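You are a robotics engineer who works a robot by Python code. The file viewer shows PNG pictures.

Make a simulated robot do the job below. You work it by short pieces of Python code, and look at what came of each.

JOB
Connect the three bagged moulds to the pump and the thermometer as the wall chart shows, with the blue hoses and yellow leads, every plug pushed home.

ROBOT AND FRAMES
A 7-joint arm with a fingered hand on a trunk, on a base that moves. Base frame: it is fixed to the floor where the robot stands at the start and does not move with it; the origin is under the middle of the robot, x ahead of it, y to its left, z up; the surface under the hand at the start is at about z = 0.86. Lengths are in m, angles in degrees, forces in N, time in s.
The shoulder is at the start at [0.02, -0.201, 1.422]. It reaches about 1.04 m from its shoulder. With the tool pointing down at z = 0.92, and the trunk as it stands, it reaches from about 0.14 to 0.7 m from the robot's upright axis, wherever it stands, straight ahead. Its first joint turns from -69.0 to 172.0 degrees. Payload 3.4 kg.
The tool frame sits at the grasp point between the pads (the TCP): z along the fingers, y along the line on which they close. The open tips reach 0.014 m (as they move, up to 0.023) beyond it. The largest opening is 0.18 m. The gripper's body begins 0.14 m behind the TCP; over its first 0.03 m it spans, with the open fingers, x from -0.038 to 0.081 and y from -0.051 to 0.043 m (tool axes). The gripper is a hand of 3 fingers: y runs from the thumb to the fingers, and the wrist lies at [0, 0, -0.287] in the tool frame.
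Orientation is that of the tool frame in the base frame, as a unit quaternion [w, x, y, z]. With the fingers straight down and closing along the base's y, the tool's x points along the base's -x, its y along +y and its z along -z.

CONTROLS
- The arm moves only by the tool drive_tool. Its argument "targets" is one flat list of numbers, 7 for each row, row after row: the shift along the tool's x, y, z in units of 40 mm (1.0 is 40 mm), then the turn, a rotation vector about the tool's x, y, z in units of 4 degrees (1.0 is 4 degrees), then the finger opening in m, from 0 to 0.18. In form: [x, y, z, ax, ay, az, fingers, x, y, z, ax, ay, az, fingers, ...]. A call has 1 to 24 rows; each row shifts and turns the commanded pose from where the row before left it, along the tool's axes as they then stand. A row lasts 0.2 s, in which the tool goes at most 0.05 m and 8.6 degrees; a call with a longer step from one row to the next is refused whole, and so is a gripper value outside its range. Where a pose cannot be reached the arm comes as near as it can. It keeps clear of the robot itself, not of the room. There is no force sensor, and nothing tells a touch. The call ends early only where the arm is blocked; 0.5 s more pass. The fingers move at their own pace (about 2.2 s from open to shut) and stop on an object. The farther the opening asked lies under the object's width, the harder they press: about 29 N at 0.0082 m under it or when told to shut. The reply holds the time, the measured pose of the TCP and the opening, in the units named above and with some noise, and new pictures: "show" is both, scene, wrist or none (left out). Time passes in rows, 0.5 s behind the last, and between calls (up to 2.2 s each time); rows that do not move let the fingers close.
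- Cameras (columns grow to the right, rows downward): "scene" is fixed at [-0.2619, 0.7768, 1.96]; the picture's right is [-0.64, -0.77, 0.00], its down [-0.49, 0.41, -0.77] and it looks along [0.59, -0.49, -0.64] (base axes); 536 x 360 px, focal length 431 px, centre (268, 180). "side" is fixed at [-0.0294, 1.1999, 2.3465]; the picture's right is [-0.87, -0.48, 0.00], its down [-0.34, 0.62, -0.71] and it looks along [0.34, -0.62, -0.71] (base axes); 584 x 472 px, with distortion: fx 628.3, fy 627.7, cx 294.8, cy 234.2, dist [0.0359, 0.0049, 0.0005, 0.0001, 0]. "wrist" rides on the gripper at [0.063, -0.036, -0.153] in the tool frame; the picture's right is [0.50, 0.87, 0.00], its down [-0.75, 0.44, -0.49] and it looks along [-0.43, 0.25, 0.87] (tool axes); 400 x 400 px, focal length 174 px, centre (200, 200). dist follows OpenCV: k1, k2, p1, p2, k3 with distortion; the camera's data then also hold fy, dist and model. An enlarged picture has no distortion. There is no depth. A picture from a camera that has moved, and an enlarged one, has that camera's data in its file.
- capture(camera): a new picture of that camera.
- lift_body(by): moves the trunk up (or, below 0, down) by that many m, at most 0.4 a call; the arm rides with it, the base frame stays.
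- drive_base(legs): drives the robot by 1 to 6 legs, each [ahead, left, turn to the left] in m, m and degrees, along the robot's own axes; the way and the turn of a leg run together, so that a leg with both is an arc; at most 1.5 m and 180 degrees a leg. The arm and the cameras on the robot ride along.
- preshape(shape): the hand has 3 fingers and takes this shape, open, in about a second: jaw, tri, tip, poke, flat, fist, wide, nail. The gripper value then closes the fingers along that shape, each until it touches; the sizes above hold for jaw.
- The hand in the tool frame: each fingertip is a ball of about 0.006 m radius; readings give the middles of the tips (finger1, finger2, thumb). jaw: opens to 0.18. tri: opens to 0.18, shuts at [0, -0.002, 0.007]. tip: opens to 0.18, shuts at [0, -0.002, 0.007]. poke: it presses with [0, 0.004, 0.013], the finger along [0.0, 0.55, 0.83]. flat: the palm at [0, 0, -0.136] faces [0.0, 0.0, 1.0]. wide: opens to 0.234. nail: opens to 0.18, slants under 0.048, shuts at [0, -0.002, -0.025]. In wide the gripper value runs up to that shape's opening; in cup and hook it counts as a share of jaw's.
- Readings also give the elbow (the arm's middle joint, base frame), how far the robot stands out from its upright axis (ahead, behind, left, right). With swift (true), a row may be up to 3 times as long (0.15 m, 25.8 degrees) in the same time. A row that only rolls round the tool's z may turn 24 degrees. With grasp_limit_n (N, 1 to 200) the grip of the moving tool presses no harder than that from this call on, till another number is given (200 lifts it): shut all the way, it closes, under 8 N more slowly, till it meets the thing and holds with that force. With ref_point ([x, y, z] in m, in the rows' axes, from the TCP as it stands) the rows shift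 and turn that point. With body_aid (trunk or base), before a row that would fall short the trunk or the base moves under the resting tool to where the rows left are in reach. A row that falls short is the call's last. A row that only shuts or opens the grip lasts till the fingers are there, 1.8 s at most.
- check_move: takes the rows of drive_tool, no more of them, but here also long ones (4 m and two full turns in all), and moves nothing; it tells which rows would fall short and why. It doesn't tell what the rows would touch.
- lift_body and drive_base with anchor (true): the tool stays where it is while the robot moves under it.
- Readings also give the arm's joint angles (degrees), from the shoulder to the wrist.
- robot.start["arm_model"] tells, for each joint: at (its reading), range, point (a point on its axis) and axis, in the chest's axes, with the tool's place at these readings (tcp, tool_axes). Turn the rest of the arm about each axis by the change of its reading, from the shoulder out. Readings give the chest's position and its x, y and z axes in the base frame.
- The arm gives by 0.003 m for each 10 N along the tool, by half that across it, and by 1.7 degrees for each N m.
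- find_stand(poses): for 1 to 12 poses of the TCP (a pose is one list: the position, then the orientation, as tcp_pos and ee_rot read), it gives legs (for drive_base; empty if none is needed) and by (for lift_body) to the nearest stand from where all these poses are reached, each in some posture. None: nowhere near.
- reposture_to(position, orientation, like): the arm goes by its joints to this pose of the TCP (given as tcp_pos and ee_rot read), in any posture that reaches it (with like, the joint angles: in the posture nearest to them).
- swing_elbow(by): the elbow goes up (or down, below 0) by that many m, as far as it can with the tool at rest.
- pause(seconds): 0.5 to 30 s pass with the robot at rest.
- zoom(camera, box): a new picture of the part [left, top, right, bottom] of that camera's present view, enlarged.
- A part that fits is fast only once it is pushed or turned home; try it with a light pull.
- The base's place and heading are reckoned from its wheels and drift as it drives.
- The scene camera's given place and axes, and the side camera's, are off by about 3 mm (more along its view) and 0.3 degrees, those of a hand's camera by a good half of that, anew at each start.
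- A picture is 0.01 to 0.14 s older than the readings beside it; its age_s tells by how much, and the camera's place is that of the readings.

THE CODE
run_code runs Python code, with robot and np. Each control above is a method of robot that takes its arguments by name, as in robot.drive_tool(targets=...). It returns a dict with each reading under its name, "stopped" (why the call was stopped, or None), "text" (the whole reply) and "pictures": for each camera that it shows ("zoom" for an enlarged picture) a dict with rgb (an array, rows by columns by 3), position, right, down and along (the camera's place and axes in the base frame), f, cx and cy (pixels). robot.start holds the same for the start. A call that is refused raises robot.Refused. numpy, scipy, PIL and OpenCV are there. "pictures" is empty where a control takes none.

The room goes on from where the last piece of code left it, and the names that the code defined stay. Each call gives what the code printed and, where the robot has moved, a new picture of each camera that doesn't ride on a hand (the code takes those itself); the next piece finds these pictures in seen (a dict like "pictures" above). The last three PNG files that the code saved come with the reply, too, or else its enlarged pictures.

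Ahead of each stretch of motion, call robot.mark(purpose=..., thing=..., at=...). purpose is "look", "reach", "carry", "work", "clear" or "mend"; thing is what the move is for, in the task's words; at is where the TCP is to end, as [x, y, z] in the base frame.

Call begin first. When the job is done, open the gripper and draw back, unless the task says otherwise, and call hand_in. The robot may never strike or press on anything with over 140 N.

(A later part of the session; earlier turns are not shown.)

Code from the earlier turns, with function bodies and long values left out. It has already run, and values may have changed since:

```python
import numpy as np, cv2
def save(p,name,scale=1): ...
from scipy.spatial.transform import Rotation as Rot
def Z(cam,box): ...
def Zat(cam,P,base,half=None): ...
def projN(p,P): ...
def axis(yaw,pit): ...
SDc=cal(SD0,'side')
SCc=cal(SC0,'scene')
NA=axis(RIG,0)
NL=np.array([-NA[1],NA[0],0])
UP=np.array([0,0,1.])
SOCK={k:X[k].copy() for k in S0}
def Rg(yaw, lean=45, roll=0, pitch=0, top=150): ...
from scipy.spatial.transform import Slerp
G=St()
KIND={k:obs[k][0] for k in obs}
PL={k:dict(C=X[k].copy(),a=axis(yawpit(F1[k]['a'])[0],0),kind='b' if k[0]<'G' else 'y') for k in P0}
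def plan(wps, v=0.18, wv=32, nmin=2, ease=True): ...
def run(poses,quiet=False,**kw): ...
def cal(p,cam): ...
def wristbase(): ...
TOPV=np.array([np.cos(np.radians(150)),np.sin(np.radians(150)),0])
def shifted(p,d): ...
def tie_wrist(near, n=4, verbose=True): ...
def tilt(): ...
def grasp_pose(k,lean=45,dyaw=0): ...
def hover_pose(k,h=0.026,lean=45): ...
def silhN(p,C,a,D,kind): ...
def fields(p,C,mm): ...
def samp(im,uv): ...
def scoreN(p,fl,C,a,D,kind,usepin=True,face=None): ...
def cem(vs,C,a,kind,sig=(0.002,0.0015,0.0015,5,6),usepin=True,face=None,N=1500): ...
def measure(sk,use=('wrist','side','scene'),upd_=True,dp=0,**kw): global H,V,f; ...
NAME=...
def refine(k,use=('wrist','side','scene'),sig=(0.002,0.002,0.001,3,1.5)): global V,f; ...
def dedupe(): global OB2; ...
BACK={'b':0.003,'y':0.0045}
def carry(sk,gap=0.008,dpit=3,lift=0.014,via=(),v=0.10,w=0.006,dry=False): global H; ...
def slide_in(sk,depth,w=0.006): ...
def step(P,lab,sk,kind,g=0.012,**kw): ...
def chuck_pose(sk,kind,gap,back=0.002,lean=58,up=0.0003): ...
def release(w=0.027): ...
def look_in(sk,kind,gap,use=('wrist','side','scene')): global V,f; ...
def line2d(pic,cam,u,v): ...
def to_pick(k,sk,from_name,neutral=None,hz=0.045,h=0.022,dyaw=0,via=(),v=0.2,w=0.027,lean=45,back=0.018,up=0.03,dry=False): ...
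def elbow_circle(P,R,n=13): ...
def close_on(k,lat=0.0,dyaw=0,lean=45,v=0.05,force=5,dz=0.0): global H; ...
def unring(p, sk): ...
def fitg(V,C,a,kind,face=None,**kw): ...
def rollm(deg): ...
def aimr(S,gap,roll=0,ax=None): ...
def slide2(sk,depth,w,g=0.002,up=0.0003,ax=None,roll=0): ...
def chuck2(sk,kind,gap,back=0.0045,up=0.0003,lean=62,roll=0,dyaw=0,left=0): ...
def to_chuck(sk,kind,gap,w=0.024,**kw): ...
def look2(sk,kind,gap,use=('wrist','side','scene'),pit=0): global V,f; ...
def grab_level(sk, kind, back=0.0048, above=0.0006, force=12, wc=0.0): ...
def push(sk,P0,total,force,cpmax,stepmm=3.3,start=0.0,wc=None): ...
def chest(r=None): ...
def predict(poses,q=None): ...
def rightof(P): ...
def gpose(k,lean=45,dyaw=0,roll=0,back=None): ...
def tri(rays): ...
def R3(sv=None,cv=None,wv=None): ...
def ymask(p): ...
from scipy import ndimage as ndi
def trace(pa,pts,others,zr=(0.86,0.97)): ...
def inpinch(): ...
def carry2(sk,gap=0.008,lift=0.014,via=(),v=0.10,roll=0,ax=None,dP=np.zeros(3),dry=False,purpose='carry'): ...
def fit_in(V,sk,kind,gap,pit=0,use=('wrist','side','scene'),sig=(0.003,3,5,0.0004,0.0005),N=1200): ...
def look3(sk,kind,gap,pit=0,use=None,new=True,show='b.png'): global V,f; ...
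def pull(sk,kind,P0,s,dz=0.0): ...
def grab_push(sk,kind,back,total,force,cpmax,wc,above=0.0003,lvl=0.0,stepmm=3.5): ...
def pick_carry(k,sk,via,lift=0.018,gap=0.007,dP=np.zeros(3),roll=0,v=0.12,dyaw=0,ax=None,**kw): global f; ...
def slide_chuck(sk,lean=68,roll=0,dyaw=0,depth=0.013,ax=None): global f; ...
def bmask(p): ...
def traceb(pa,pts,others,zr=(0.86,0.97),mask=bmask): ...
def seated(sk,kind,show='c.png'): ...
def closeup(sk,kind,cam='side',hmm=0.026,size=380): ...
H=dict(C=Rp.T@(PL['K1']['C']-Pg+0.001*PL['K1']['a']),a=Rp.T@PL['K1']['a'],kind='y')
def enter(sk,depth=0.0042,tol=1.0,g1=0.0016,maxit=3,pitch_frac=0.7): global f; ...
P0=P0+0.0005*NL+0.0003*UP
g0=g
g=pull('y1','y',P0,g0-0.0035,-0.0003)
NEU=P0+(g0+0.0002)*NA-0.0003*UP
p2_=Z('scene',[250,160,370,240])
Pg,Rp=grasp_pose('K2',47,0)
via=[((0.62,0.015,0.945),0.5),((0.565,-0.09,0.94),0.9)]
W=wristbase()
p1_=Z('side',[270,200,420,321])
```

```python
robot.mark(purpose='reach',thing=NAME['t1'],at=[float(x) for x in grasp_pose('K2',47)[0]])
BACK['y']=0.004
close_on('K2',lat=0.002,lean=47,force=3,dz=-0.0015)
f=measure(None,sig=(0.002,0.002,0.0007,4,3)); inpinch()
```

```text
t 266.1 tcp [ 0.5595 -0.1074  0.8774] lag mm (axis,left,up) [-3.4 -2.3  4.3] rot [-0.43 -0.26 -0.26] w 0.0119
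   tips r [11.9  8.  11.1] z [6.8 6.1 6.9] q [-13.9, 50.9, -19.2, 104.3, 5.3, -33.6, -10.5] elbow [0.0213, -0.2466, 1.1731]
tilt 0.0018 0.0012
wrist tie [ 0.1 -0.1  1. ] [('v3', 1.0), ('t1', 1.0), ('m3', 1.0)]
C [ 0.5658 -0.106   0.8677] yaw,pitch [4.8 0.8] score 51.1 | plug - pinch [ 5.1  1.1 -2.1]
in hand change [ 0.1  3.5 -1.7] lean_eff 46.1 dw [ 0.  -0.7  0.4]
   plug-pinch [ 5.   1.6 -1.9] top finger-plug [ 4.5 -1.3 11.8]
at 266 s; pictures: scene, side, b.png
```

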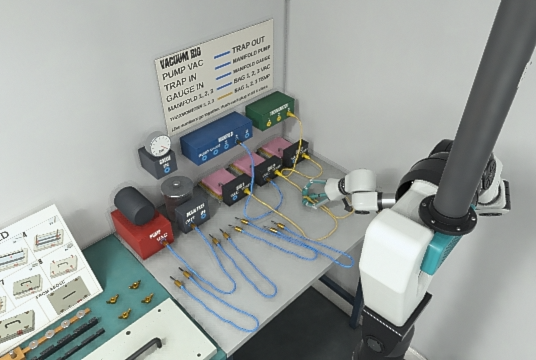

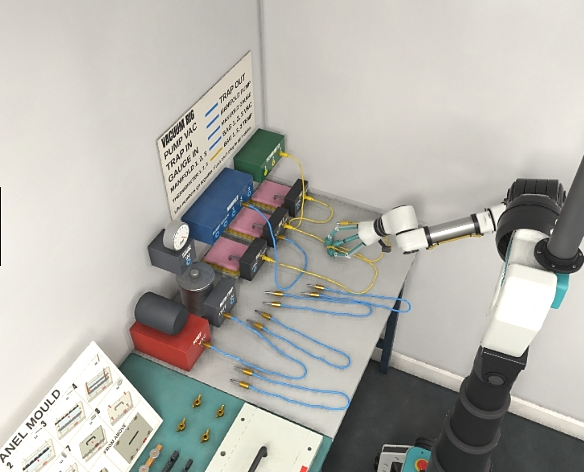

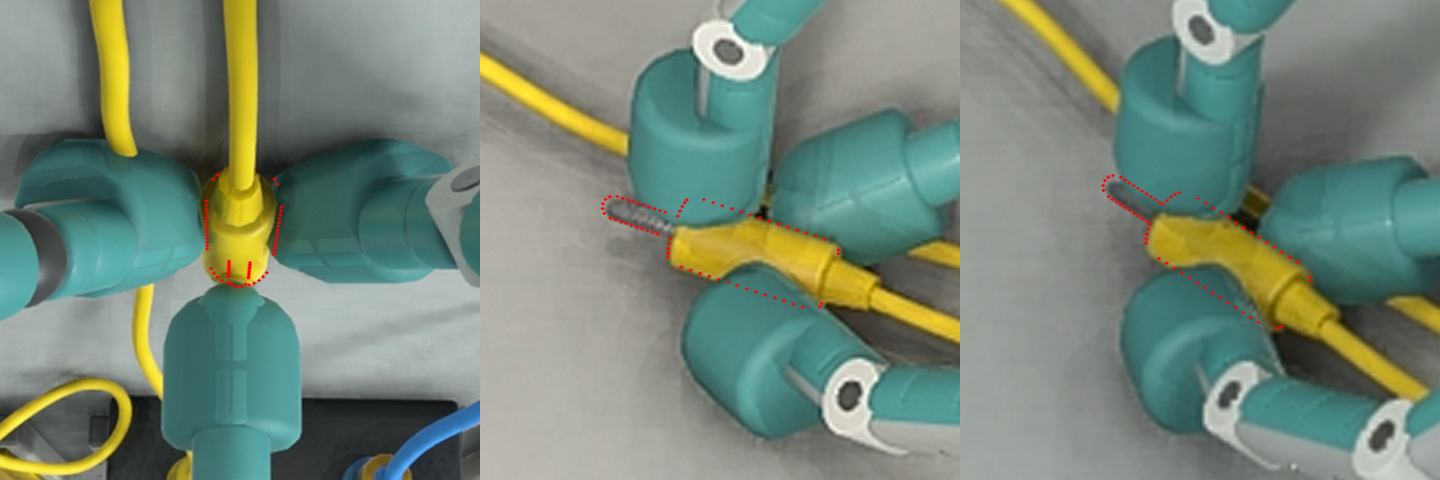

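```python
Pc=G.cp.copy(); Rc=G.cR.copy(); w=G.cw; l=np.cross(UP,PL['K2']['a'])
P2=Pc+0.013*l-0.0018*UP
robot.mark(purpose='mend',thing=NAME['t1'],at=[float(x) for x in P2])
r=run([(Pc+0.0075*UP+0.001*l,Rc,w),(Pc+0.0085*UP+0.011*l,Rc,w),(P2+0.004*UP,Rc,w),(P2,Rc,w)]); print(tilt())
f=measure(None,sig=(0.002,0.002,0.001,4,3)); inpinch()
```

```text
t 267.3 tcp [ 0.56   -0.0938  0.8768] lag mm (axis,left,up) [-1.5 -1.8  5.5] rot [-0.36 -0.53 -0.26] w 0.0103
   tips r [12.1  6.4 11.1] z [7.4 5.3 6.9] q [-13.4, 49.5, -19.8, 104.9, 4.0, -34.9, -10.4] elbow [0.0212, -0.2375, 1.1627]
0.0008
wrist tie [ 0.4  1.2 -0.6] [('y2', 0.92), ('v3', 1.0), ('y1', 0.85), ('m3', 1.0)]
C [ 0.5656 -0.0925  0.867 ] yaw,pitch [ 2.9 -0.1] score 54.2 | plug - pinch [ 5.1  0.  -2.3]
in hand change [ 0.9 -0.7  0.3] lean_eff 47.1 dw [ 0.  -0.2  0.3]
   plug-pinch [ 6.   1.1 -1.5] top finger-plug [ 2.3 -0.6 10.5]
at 267 s; pictures: scene, side, b.png
```

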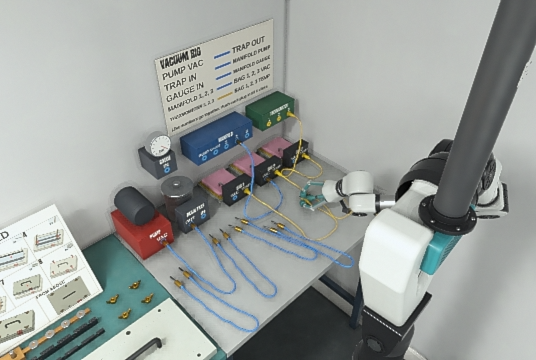

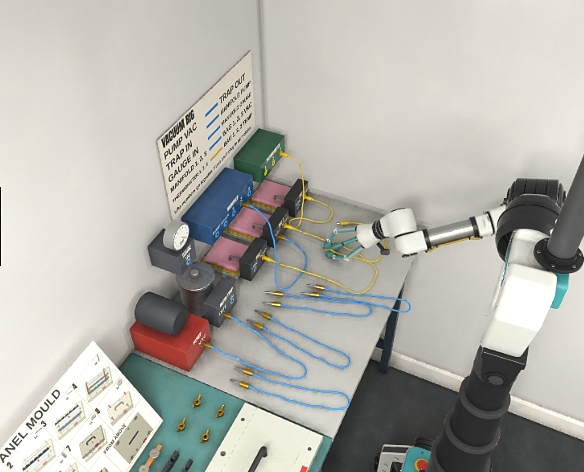

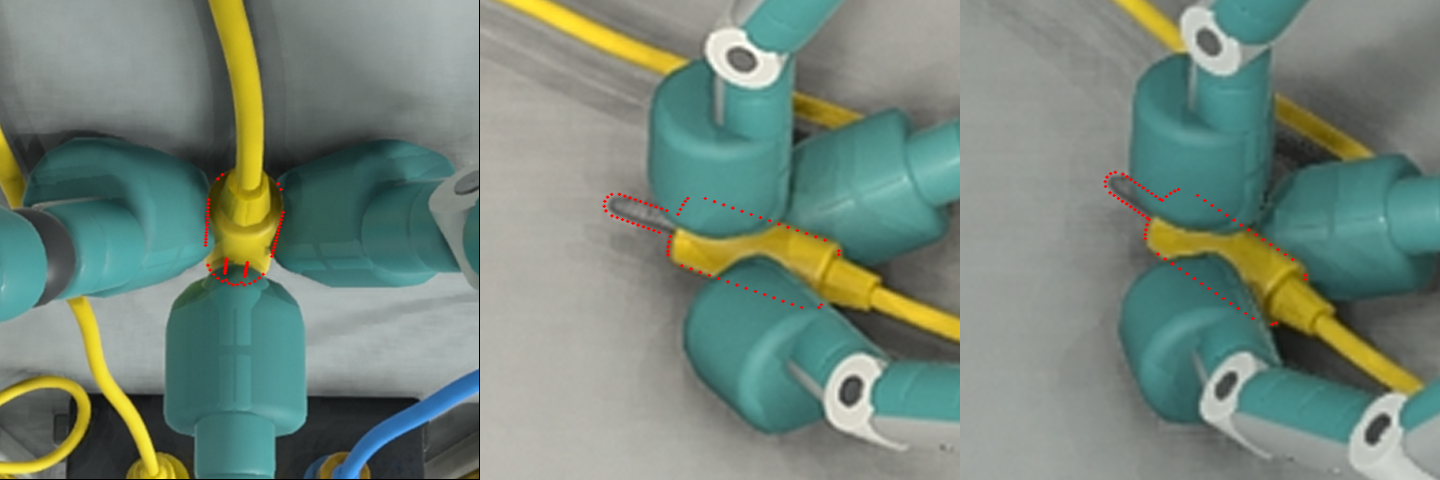

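```python
a=PL['K2']['a']; P3=P2+0.0008*a+0.001*UP
r=run([(P2+0.002*UP,Rc,0.0165),(P3,Rc,0.006),(P3,Rc,0.006),(P3-0.0012*UP,Rc,0.006)],grasp_limit_n=3); print(tilt())
f=measure(None,sig=(0.002,0.002,0.001,4,3)); inpinch()
```

```text
t 268.2 tcp [ 0.5599 -0.0939  0.8765] lag mm (axis,left,up) [-2.4 -1.9  5.4] rot [-0.25 -0.55 -0.22] w 0.0102
   tips r [12.   8.   9.8] z [8.8 5.5 7.1] q [-13.5, 49.5, -19.8, 104.9, 4.0, -34.8, -10.4] elbow [0.0179, -0.2327, 1.1652]
0.001
wrist tie [ 0.4  1.3 -0.4] [('y2', 0.94), ('v3', 1.0), ('y1', 0.83), ('m3', 1.0)]
C [ 0.5655 -0.0921  0.8671] yaw,pitch [3.  0.2] score 53.9 | plug - pinch [ 4.6 -0.3 -1.6]
in hand change [0.1 0.4 0.2] lean_eff 46.8 dw [-0.  -0.3  0.4]
   plug-pinch [ 5.8  1.4 -1.6] top finger-plug [ 3.4 -0.9 11.4]
at 268 s; pictures: scene, side, b.png
```

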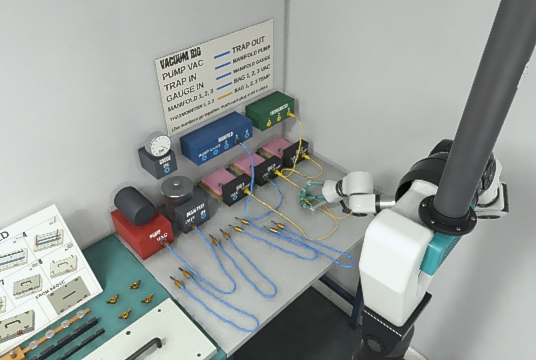

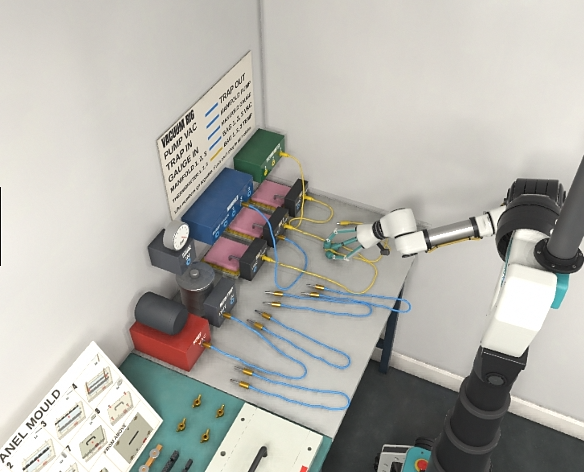

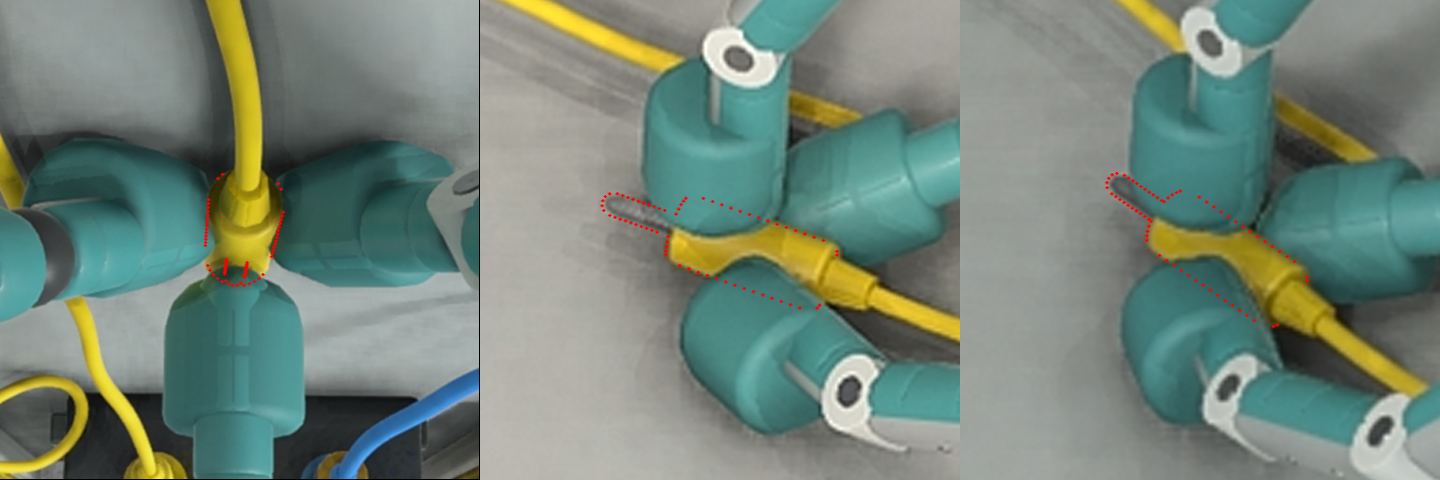

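```python
r=carry2('t1',0.006,0.026,via=[((0.625,-0.11,0.965),0.4),((0.742,-0.142,1.052),0.92)],dP=np.array([0.002,0.0,0.0068]),v=0.14)
f=measure('t1',sig=(0.003,0.002,0.002,4,5)); inpinch()
p1_=Z('side',[230,160,400,297]); save(p1_,'a.png',2)
```

```text
end [ 0.794 -0.144  1.063] q [ 38.7  52.1 -36.7  80.9  46.7 -48.6 -41. ] elbow [ 0.224 -0.218  1.241] 0.499 wrist max right 0.505
t 271.6 tcp [ 0.7901 -0.1462  1.0639] lag mm (axis,left,up) [-4.2 -1.6  0.5] rot [-0.34  0.12 -0.37] w 0.0104
   tips r [11.   5.6 11.8] z [7.2 5.1 7.6] q [37.0, 53.4, -35.9, 84.2, 45.0, -49.4, -38.7] elbow [0.2179, -0.2231, 1.2433]
[0.783, 0.278, 0.256, 0.587] 0.0033
wrist tie [0. 0. 0.] []
C [ 0.798  -0.1472  1.0522] yaw,pitch [ 0.8 -5.9] score 50.8 | plug - pinch [ 6.7  0.9 -3.2]
tip - socket [-3.8 -4.5 -3.2] front-socket [-17.7  -3.7  -1.7]
in hand change [ 1.  -0.8 -2.3] lean_eff 51.8 dw [-0.  -0.3  0.1]
   plug-pinch [ 7.2  1.  -3.1] top finger-plug [-0.4 -0.1 12. ]
at 272 s; pictures: scene, side, b.png, a.png
```

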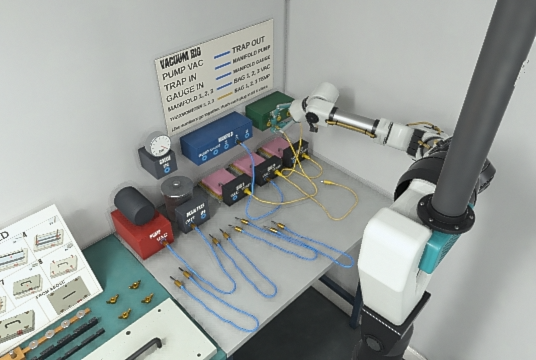

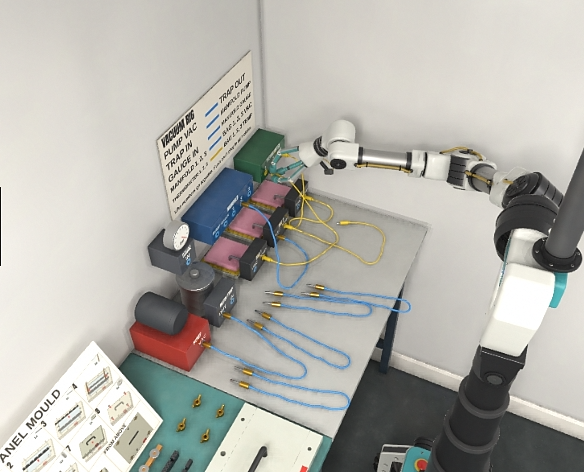

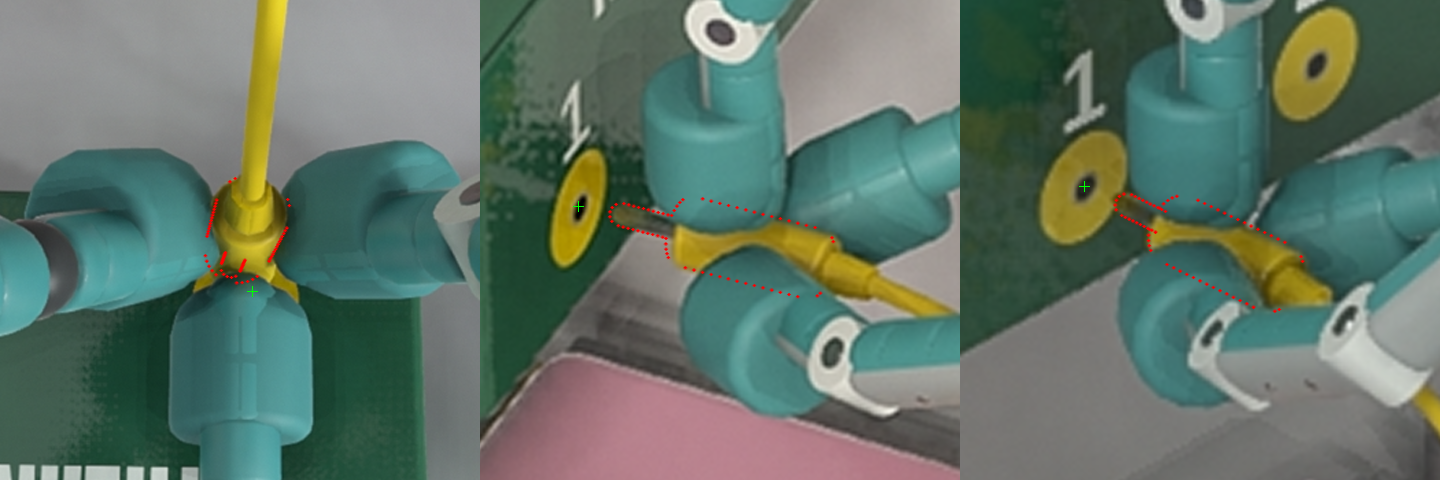

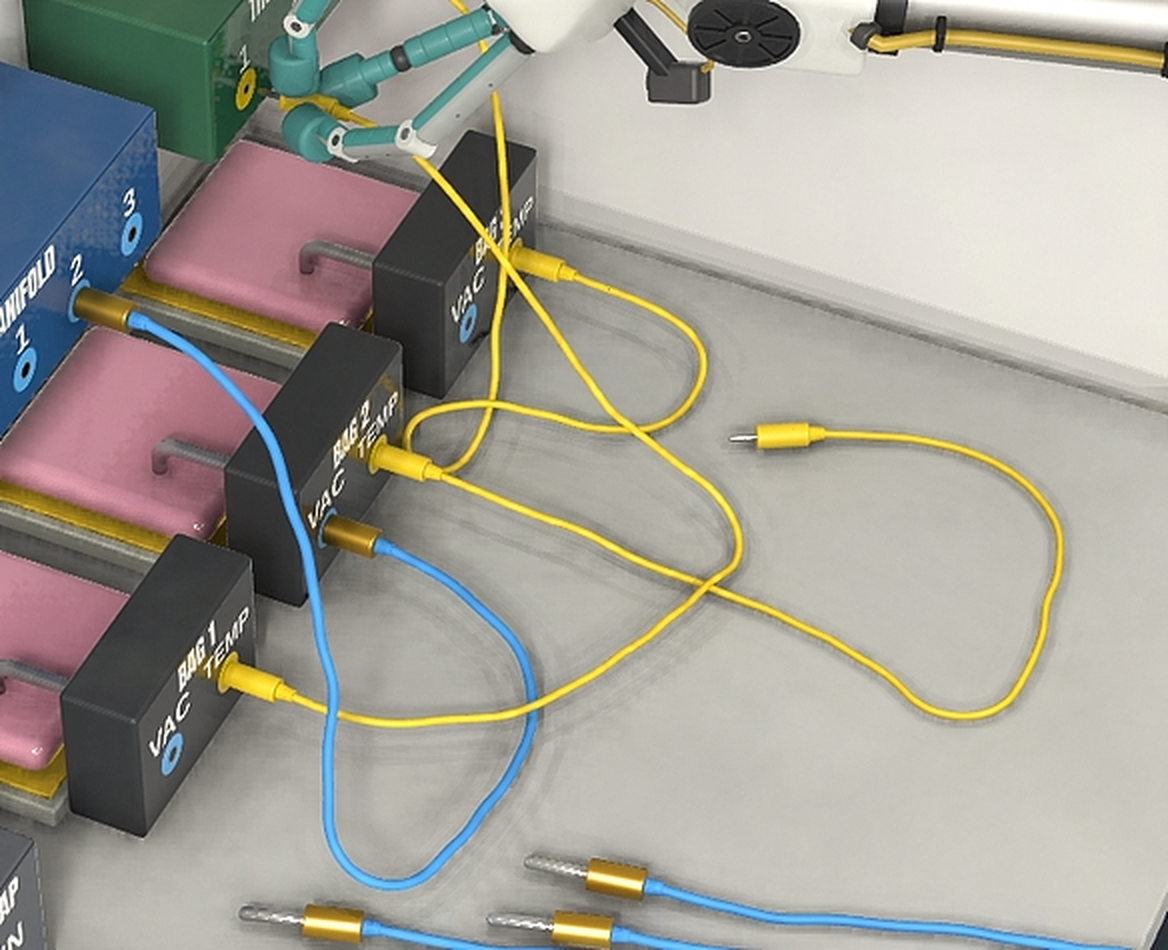

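```python
save(W,'c.png',2)
```

```text
at 272 s; pictures: c.png
```

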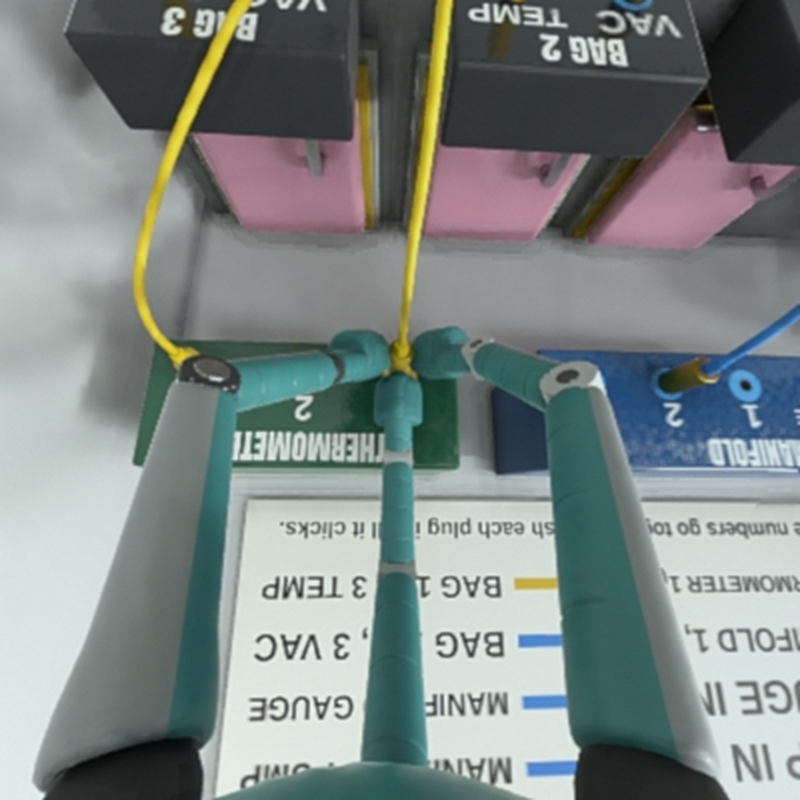

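```python
def arc_tie(sk,prior=np.array([0,-0.0003,-0.0009])):
    # camera shift (left, up) from the arcs of the target ring seen beside the top finger
    q=cal(Zat('wrist',SOCK[sk],W),'wrist'); I=ndi.gaussian_filter(q['rgb'].astype(np.float32),(0.8,0.8,0))
    ch=(np.minimum(I[...,0],I[...,1]*1.25)-I[...,2]) if KIND[sk]=='y' else np.minimum(I[...,2]-I[...,0],3*(I[...,2]-I[...,1]))+0.5*I[...,1]
    th=np.radians(np.r_[np.arange(-35,50,3),np.arange(130,216,3)]); circ=np.outer(np.cos(th),NL)+np.outer(np.sin(th),UP); best=None
    for dl in np.arange(-0.003,0.00301,0.0001):
        for du in np.arange(-0.0035,0.00201,0.0002):
            S=SOCK[sk]-dl*NL-du*UP
            ui=projN(q,S+0.00975*circ); uo=projN(q,S+0.0105*circ)
            yi=ndi.map_coordinates(ch,[ui[:,1],ui[:,0]],order=1); yo=ndi.map_coordinates(ch,[uo[:,1],uo[:,0]],order=1)
            ro=ndi.map_coordinates(I[...,1],[uo[:,1],uo[:,0]],order=1)
            sc=np.clip((np.clip(yi,20,None)-np.clip(yo,20,None))/60,0,1.3).sum()-0.5*((dl-prior[1])/0.0012)**2-0.5*((du-prior[2])/0.0008)**2
            if best is None or sc>best[0]: best=(sc,dl,du)
    return best
print(arc_tie('t1'))
TIESK=None
def getviews(P,tie=None):
    global W
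    W=wristbase(); d=tie_wrist(P)
    sk=min(SOCK,key=lambda k:np.linalg.norm(SOCK[k]-P))
    if KIND[sk]=='y' and np.linalg.norm(SOCK[sk]-P)<0.04:
        sc,dl,du=arc_tie(sk,np.array([0,d@NL,d[2]]) if np.abs(d).max()>0 else np.array([0,-0.0003,-0.0009]))
        print('   arc tie',round(sc,1),round(dl*1000,1),round(du*1000,1))
        if sc>8: d=(d@NA)*NA+dl*NL+du*UP
    G.p=G.p+d; G.d=d
    V={'wrist':shifted(cal(Zat('wrist',P,W,half=45),'wrist'),d)}
    for cam,base in (('side',SDc),('scene',SCc)): V[cam]=cal(Zat(cam,P,base),cam)
    return V
H['a']=G.R.T@axis(np.radians(3.5),np.radians(-2))
f=measure('t1',sig=(0.003,0.002,0.002,4,5)); inpinch(); print(G.r['clock'],robot.capture(camera='wrist')['text'][:80])
```

```text
(15.334890365600595, 0.0011999999999999927, -0.0018999999999999993)
wrist tie [0. 0. 0.] []
   arc tie 16.1 1.2 -2.1
C [ 0.7974 -0.1467  1.0518] yaw,pitch [ 0.9 -3.1] score 48.2 | plug - pinch [ 5.8  0.2 -1.9]
tip - socket [-4.3 -4.  -2.3] front-socket [-18.2  -3.2  -1.5]
in hand change [-0.6 -0.7  1.7] lean_eff 49.0 dw [ 0.   0.1 -0.3]
   plug-pinch [ 6.4  0.2 -1.8] top finger-plug [ 0.9  0.7 10.3]
271.6 taken
at 272 s; pictures: b.png
```

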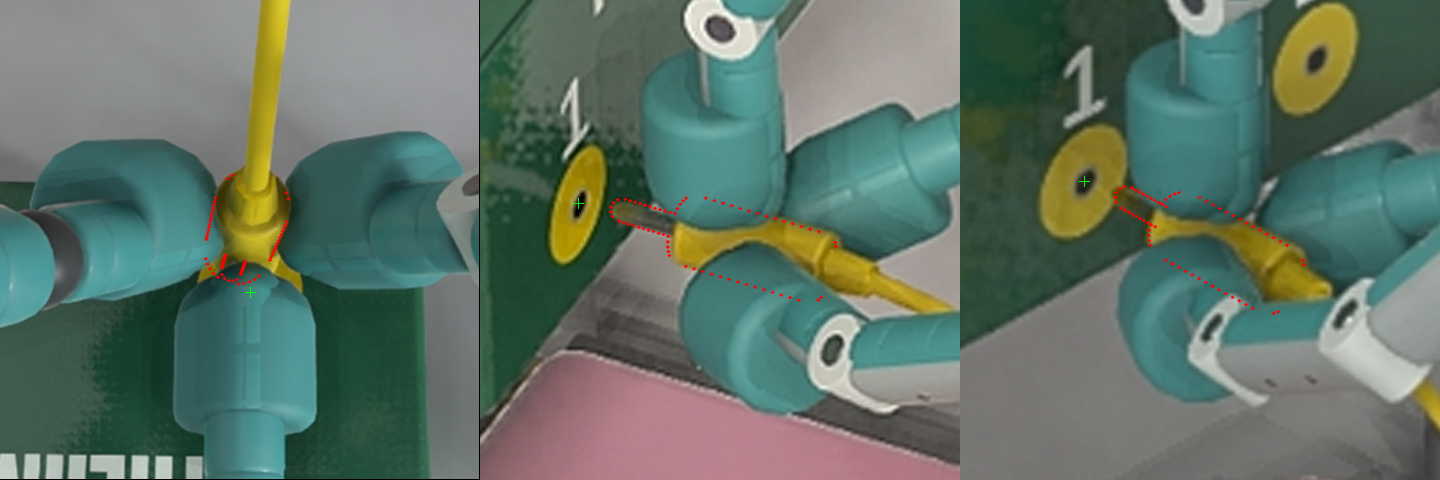

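```python
P,R=aimr(SOCK['t1']+0.0003*UP,0.0022,0,axis(np.radians(3.0),np.radians(-0.7)))
robot.mark(purpose='carry',thing=NAME['t1'],at=[float(x) for x in P])
r=run(plan([(P,R,G.cw)],v=0.03,wv=15))
f=measure('t1',sig=(0.0015,0.0012,0.0015,2,3)); inpinch()
```

```text
t 273.3 tcp [ 0.7915 -0.1433  1.0647] lag mm (axis,left,up) [-4.1 -1.6  0.1] rot [-0.28 -0.26 -0.65] w 0.0104
   tips r [11.   5.6 11.8] z [7.2 5.8 7.6] q [35.0, 54.2, -35.1, 85.1, 45.4, -45.4, -40.1] elbow [0.2105, -0.2277, 1.2402]
wrist tie [0. 0. 0.] []
   arc tie 19.5 -0.9 -1.9
C [ 0.7982 -0.1436  1.0546] yaw,pitch [ 2.4 -1.4] score 48.3 | plug - pinch [ 6.2  0.4 -2.4]
tip - socket [-3.2 -0.3  1.3] front-socket [-17.1   0.2   1.7]
in hand change [ 0.4  0.2 -0.6] lean_eff 50.0 dw [-0.  -0.1 -0.2]
   plug-pinch [ 6.8  0.5 -2.3] top finger-plug [ 0.3  0.4 11. ]
at 273 s; pictures: scene, side, b.png
```

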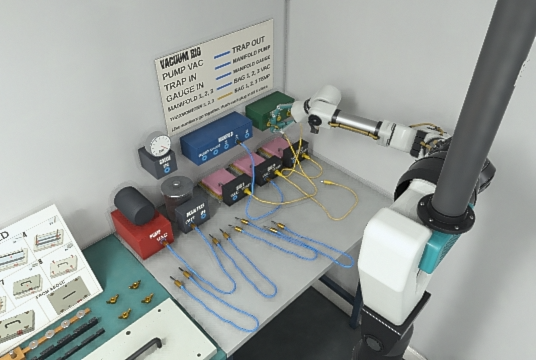

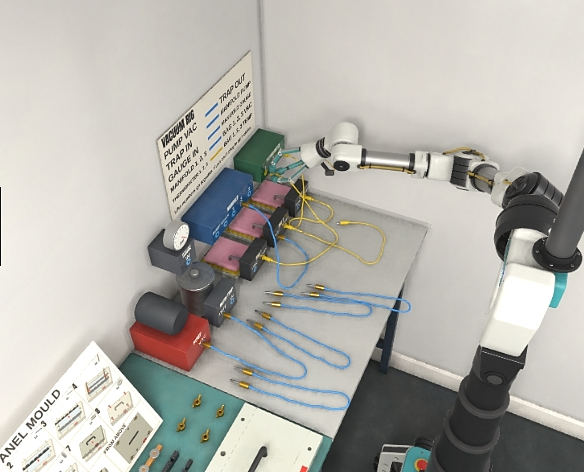

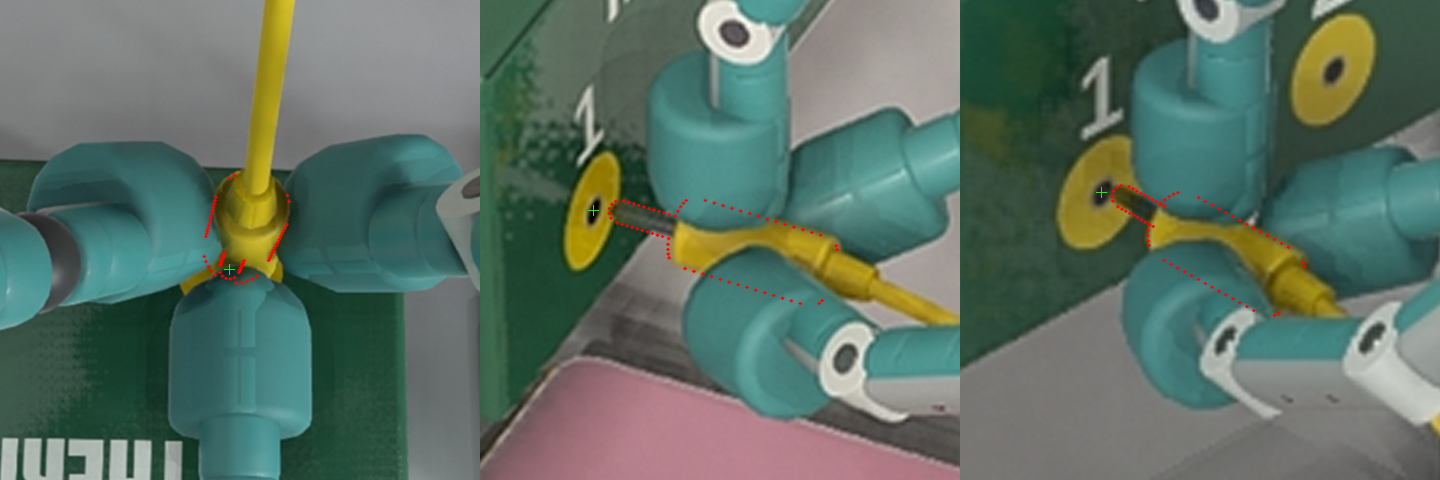

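```python
robot.mark(purpose='work',thing=NAME['t1'],at=[float(x) for x in G.cp+0.008*NA])
r=run([(G.cp+0.0018*NA-0.0012*UP,G.cR.copy(),G.cw)],quiet=True)
f=measure('t1',sig=(0.0015,0.001,0.0012,2,2.5)); inpinch()
ok=enter('t1',depth=0.005,tol=1.1)
if ok: g=look3('t1','y',0.010,pit=1,new=False)
```

```text
wrist tie [0. 0. 0.] []
   arc tie 21.9 -0.7 -0.7
C [ 0.7995 -0.1435  1.0535] yaw,pitch [ 2.6 -1.3] score 47.9 | plug - pinch [ 6.7  0.4 -2.8]
tip - socket [-1.9 -0.1  0.3] front-socket [-15.9   0.2   0.6]
in hand change [ 0.5 -0.  -0.4] lean_eff 49.9 dw [-0.  -0.  -0.1]
   plug-pinch [ 7.3  0.5 -2.7] top finger-plug [-0.2  0.4 11.4]
t 275.0 tcp [ 0.8002 -0.1436  1.0653] lag mm (axis,left,up) [-4.2 -2.5  1.8] rot [-0.01 -0.33 -0.41] w 0.0085
   tips r [6.5 5.4 7.7] z [5.1 6.6 5.7] q [36.7, 53.0, -35.7, 82.8, 45.9, -45.4, -41.5] elbow [0.2172, -0.2198, 1.2391]
0.0035
wrist tie [-0.5  0.3 -1.2] [('m3', 0.56)]
   arc tie -0.0 0.3 -1.1
C [ 0.8073 -0.1456  1.0562] yaw,pitch [-1.2  5.8] score 34.1 | plug - pinch [ 6.6 -1.6 -3.9]
tip - socket [ 5.5 -4.6  6.3] front-socket [-8.3 -3.3  4.9]
in hand change [-0.4 -3.1  2.1] lean_eff 42.4 dw [-0. -0.  0.]
   plug-pinch [ 5.5 -2.4 -2.9] top finger-plug [0.9 3.5 9.1]
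gap 12.6 yaw,pit [5.  1.4] mouth [0.1 0.1] score 22.9 | centroid along 1.5 off plug [1.3 9.2] off socket [1.1 8.6] cmd-meas [ 5.7  2.4 -2.3] tilt 0.0035
at 275 s; pictures: scene, side, a.png, b.png
```

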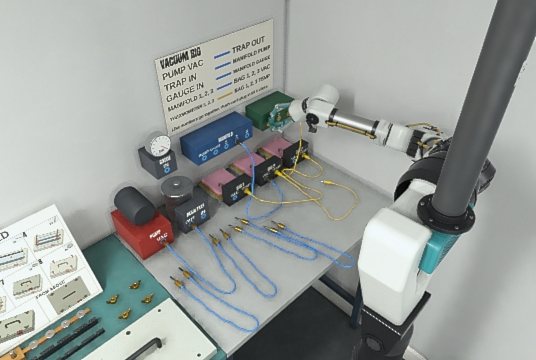

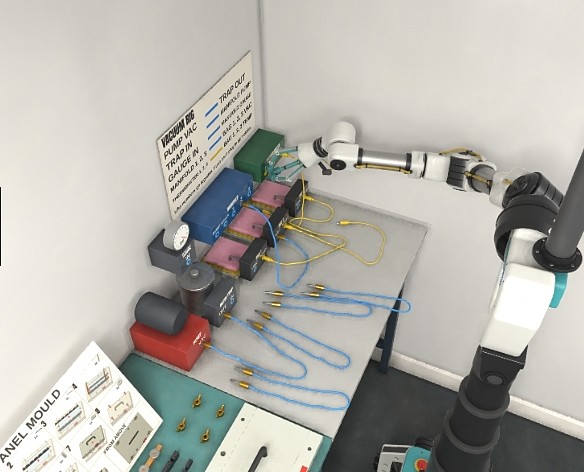

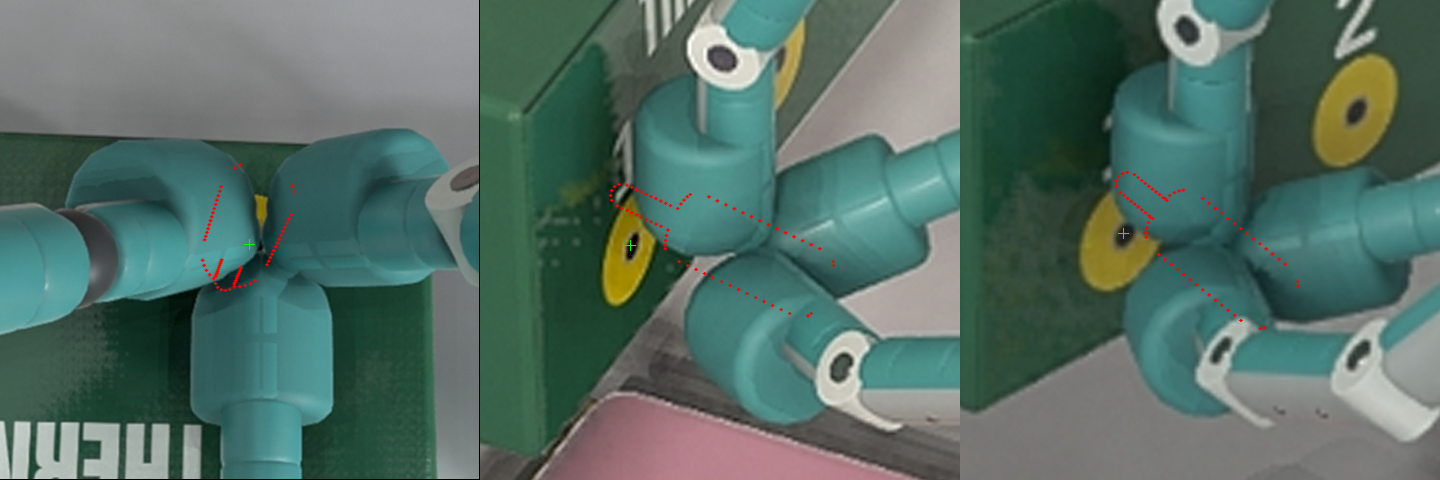

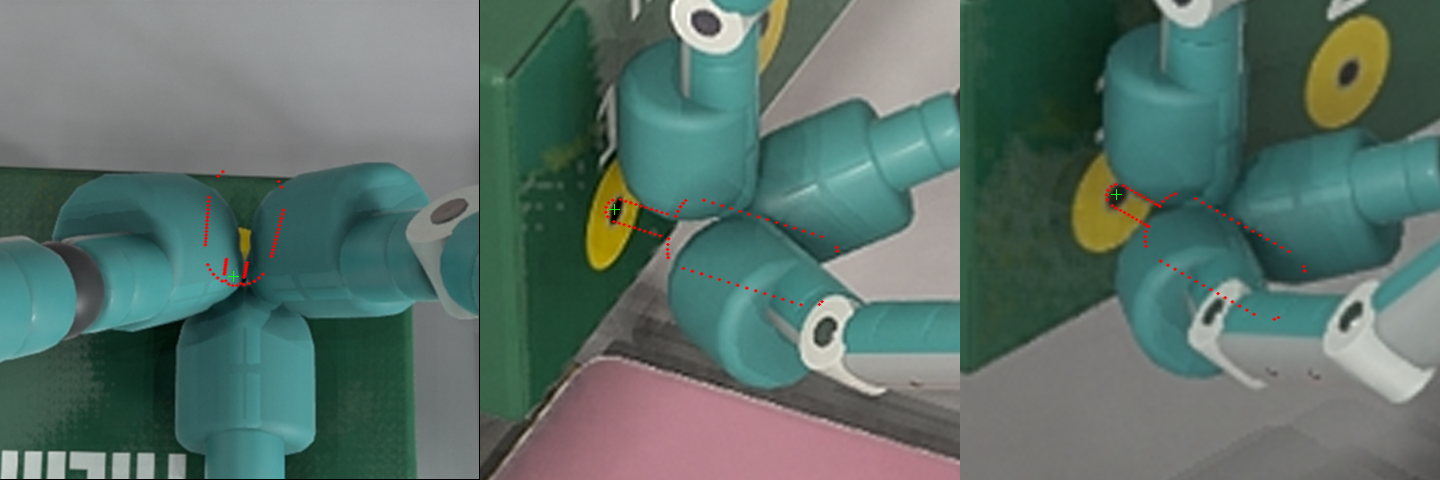

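```python
p1_=Z('side',[255,170,365,259]); save(p1_,'a.png',2)
p2_=Z('scene',[240,130,340,197]); save(p2_,'b.png',2)
W=wristbase(); save(W,'c.png',2)
```

```text
at 275 s; pictures: a.png, b.png, c.png
```

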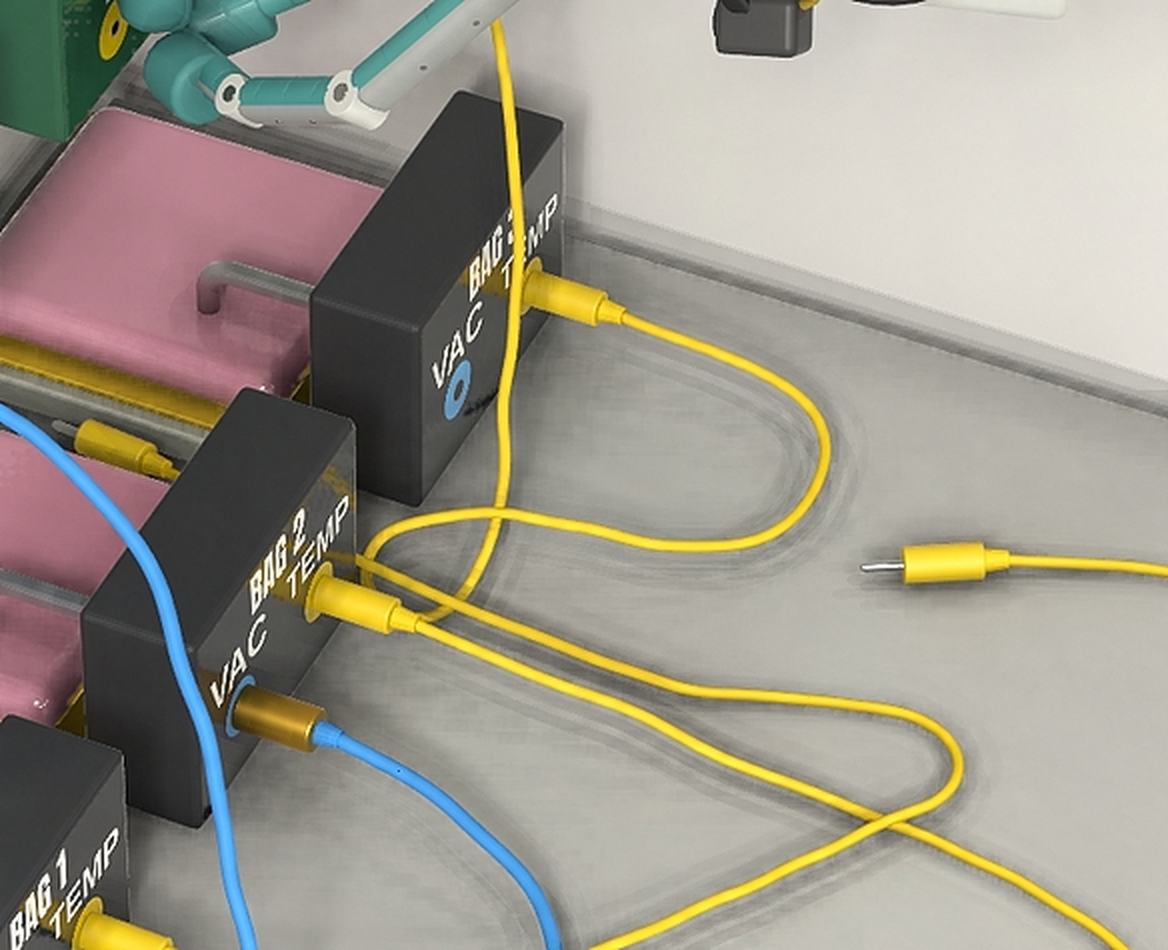

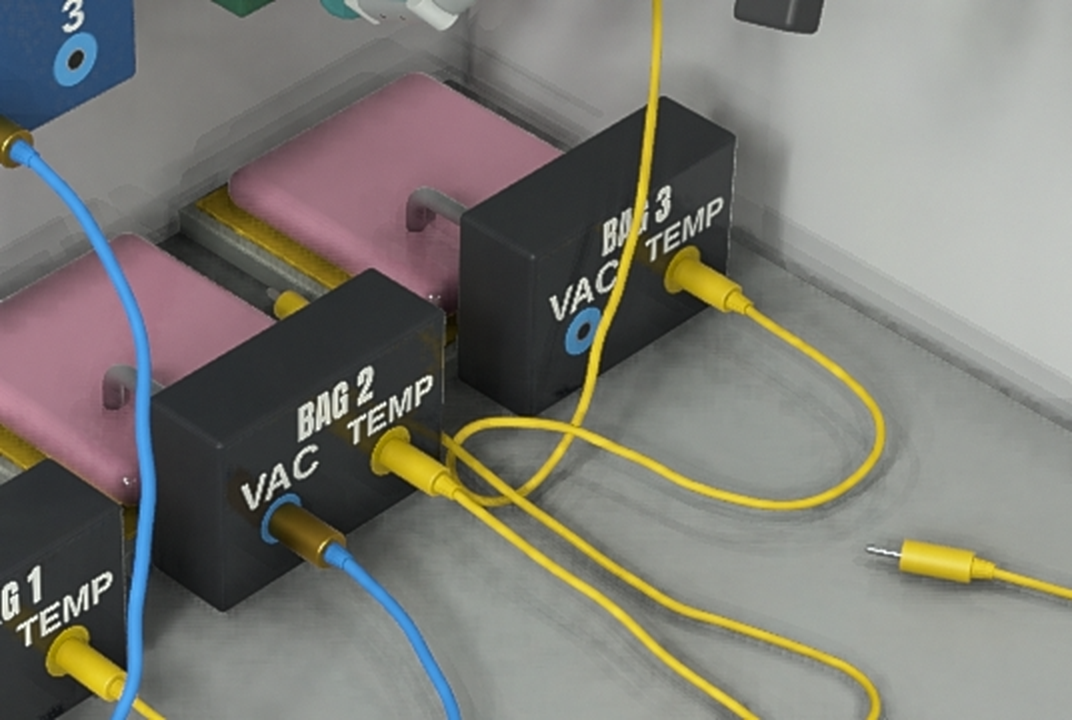

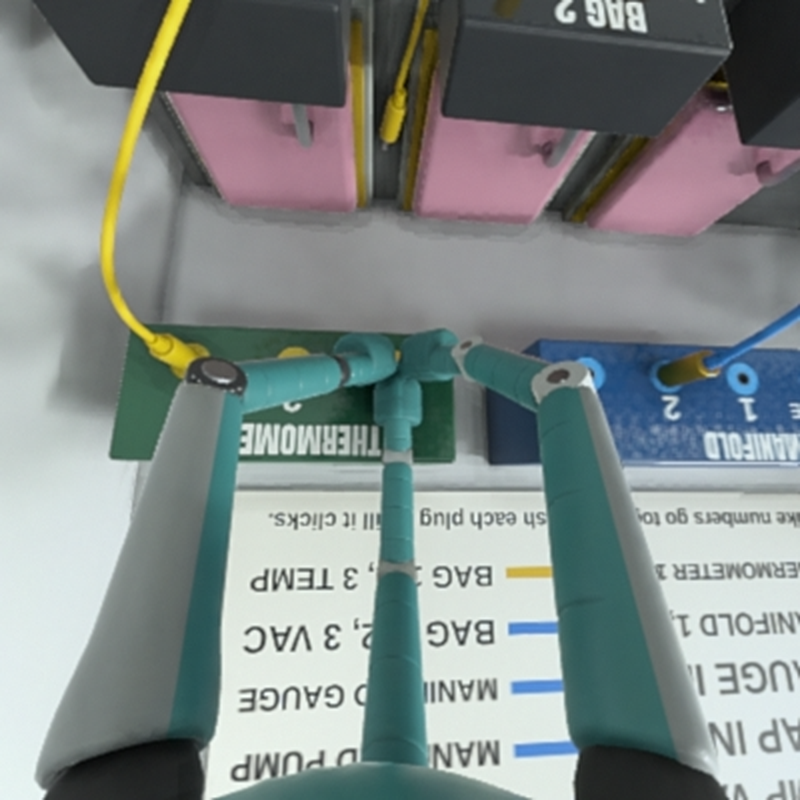

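```python
s=cal(p1_,'side'); c=cal(p2_,'scene'); w_=cal(W,'wrist')
print('box2 FR',R3((354,421),(443,309),(441,0) if False else None))
print('box2 BR',R3((243,389),(372,268),(443,115)))
print('box2 BL',R3((82,614),(150,398),(657,133)))
print('box2 FL',R3((192,653),(220,447),(729,47)))
print('plug',R3((112,447),None,(392,122)))
LD=traceb(s,[(375,568),(420,587),(470,608),(520,630),(580,655),(640,678),(700,693),(780,699),(880,709)],[c],(0.858,0.91),mask=ymask)
print('L lead'); _=traceb(s,[(470,647),(560,684),(650,728),(740,767)],[c],(0.858,0.91),mask=ymask)
print('M loop'); _=traceb(s,[(385,535),(450,516),(560,522),(660,546),(480,570)],[c],(0.858,0.92),mask=ymask)
```

```text
box2 FR (array([ 0.73638482, -0.12731465,  0.9421474 ]), [0.3, 0.3])
box2 BR (array([ 0.77564845, -0.12622318,  0.93946806]), [0.6, 0.8, 0.8])
box2 BL (array([ 0.76724631, -0.01487104,  0.93978635]), [0.5, 0.4, 0.4])
box2 FL (array([ 0.73040077, -0.01720151,  0.93881468]), [0.6, 0.2, 0.5])
plug (array([ 0.8375794 , -0.14345701,  0.87357951]), [1.3, 1.3])
(375, 568) [(0.73, -0.129, 0.88)]
(420, 587) [(0.717, -0.134, 0.873)]
(470, 608) [(0.695, -0.127, 0.88)]
(520, 630) [(0.686, -0.143, 0.861), (0.683, -0.139, 0.866)]
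(580, 655) []
(640, 678) []
(700, 693) [(0.612, -0.125, 0.885)]
(780, 699) [(0.592, -0.141, 0.877)]
(880, 709) [(0.565, -0.157, 0.872)]
L lead
(470, 647) [(0.684, -0.107, 0.886)]
(560, 684) [(0.65, -0.104, 0.888)]
(650, 728) []
(740, 767) [(0.597, -0.124, 0.86)]
M loop
(385, 535) [(0.734, -0.141, 0.882)]
(450, 516) [(0.715, -0.15, 0.892)]
(560, 522) [(0.691, -0.179, 0.877), (0.682, -0.162, 0.895), (0.675, -0.15, 0.908)]
(660, 546) [(0.646, -0.162, 0.901), (0.638, -0.146, 0.918)]
(480, 570) [(0.703, -0.149, 0.875)]
at 275 s; pictures: none, as the robot has not moved
```

```python
hy=np.radians(8); Rl=Rg(hy,45); w=0.019; rr=0.0039+0.575*w
mid=np.array([0.678,-0.137,0.8686])
Pl=mid-Rl@(-TOPV*rr/2+np.array([0,0,0.007]))
Ph=Pl+0.034*UP+np.array([0.003,0.0015,-0.0008])
Rs=Slerp([0,1],Rot.from_matrix([G.cR,Rl]))
path=plan([(G.cp-0.05*NA-0.012*UP,Rs([0.3]).as_matrix()[0],0.012),(Ph+0.055*UP+0.004*NA,Rs([0.9]).as_matrix()[0],w),(Ph,Rl,w)],v=0.15)
print(predict(path))
robot.mark(purpose='mend',thing=NAME['t1'],at=[float(x) for x in Ph])
r=run(path+[path[-1]]); print(r['stands out'],tilt())
W=wristbase(); d=tie_wrist(mid); G.p=G.p+d
wz=shifted(cal(Z('wrist',[140,70,260,190]),'wrist'),d); save(wz,'c.png',2)
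p1_=Z('side',[275,205,345,262]); save(p1_,'a.png',2); s=cal(p1_,'side')
```

```text
(array([ 12.7,  54.3, -32.5,  90. ,  30.6, -35. , -27. ]), array([ 0.131, -0.242,  1.193]), array([ 0.48 , -0.164,  1.115]))
t 277.7 tcp [ 0.6787 -0.1359  0.9124] lag mm (axis,left,up) [-2.6 -0.3  0.4] rot [-0.17 -0.37  0.05] w 0.0203
   tips r [15.5 15.8 14.7] z [7.5 6.8 7.2] q [10.8, 54.2, -30.5, 91.5, 29.1, -35.5, -26.6] elbow [0.1258, -0.2417, 1.1906]
[0.68, 0.278, 0.256, 0.592] 0.0026
wrist tie [-1.   0.5 -1.4] [('y2', 0.58), ('y1', 0.79), ('t1', 0.73), ('t2', 1.0)]
at 278 s; pictures: scene, side, c.png, a.png
```

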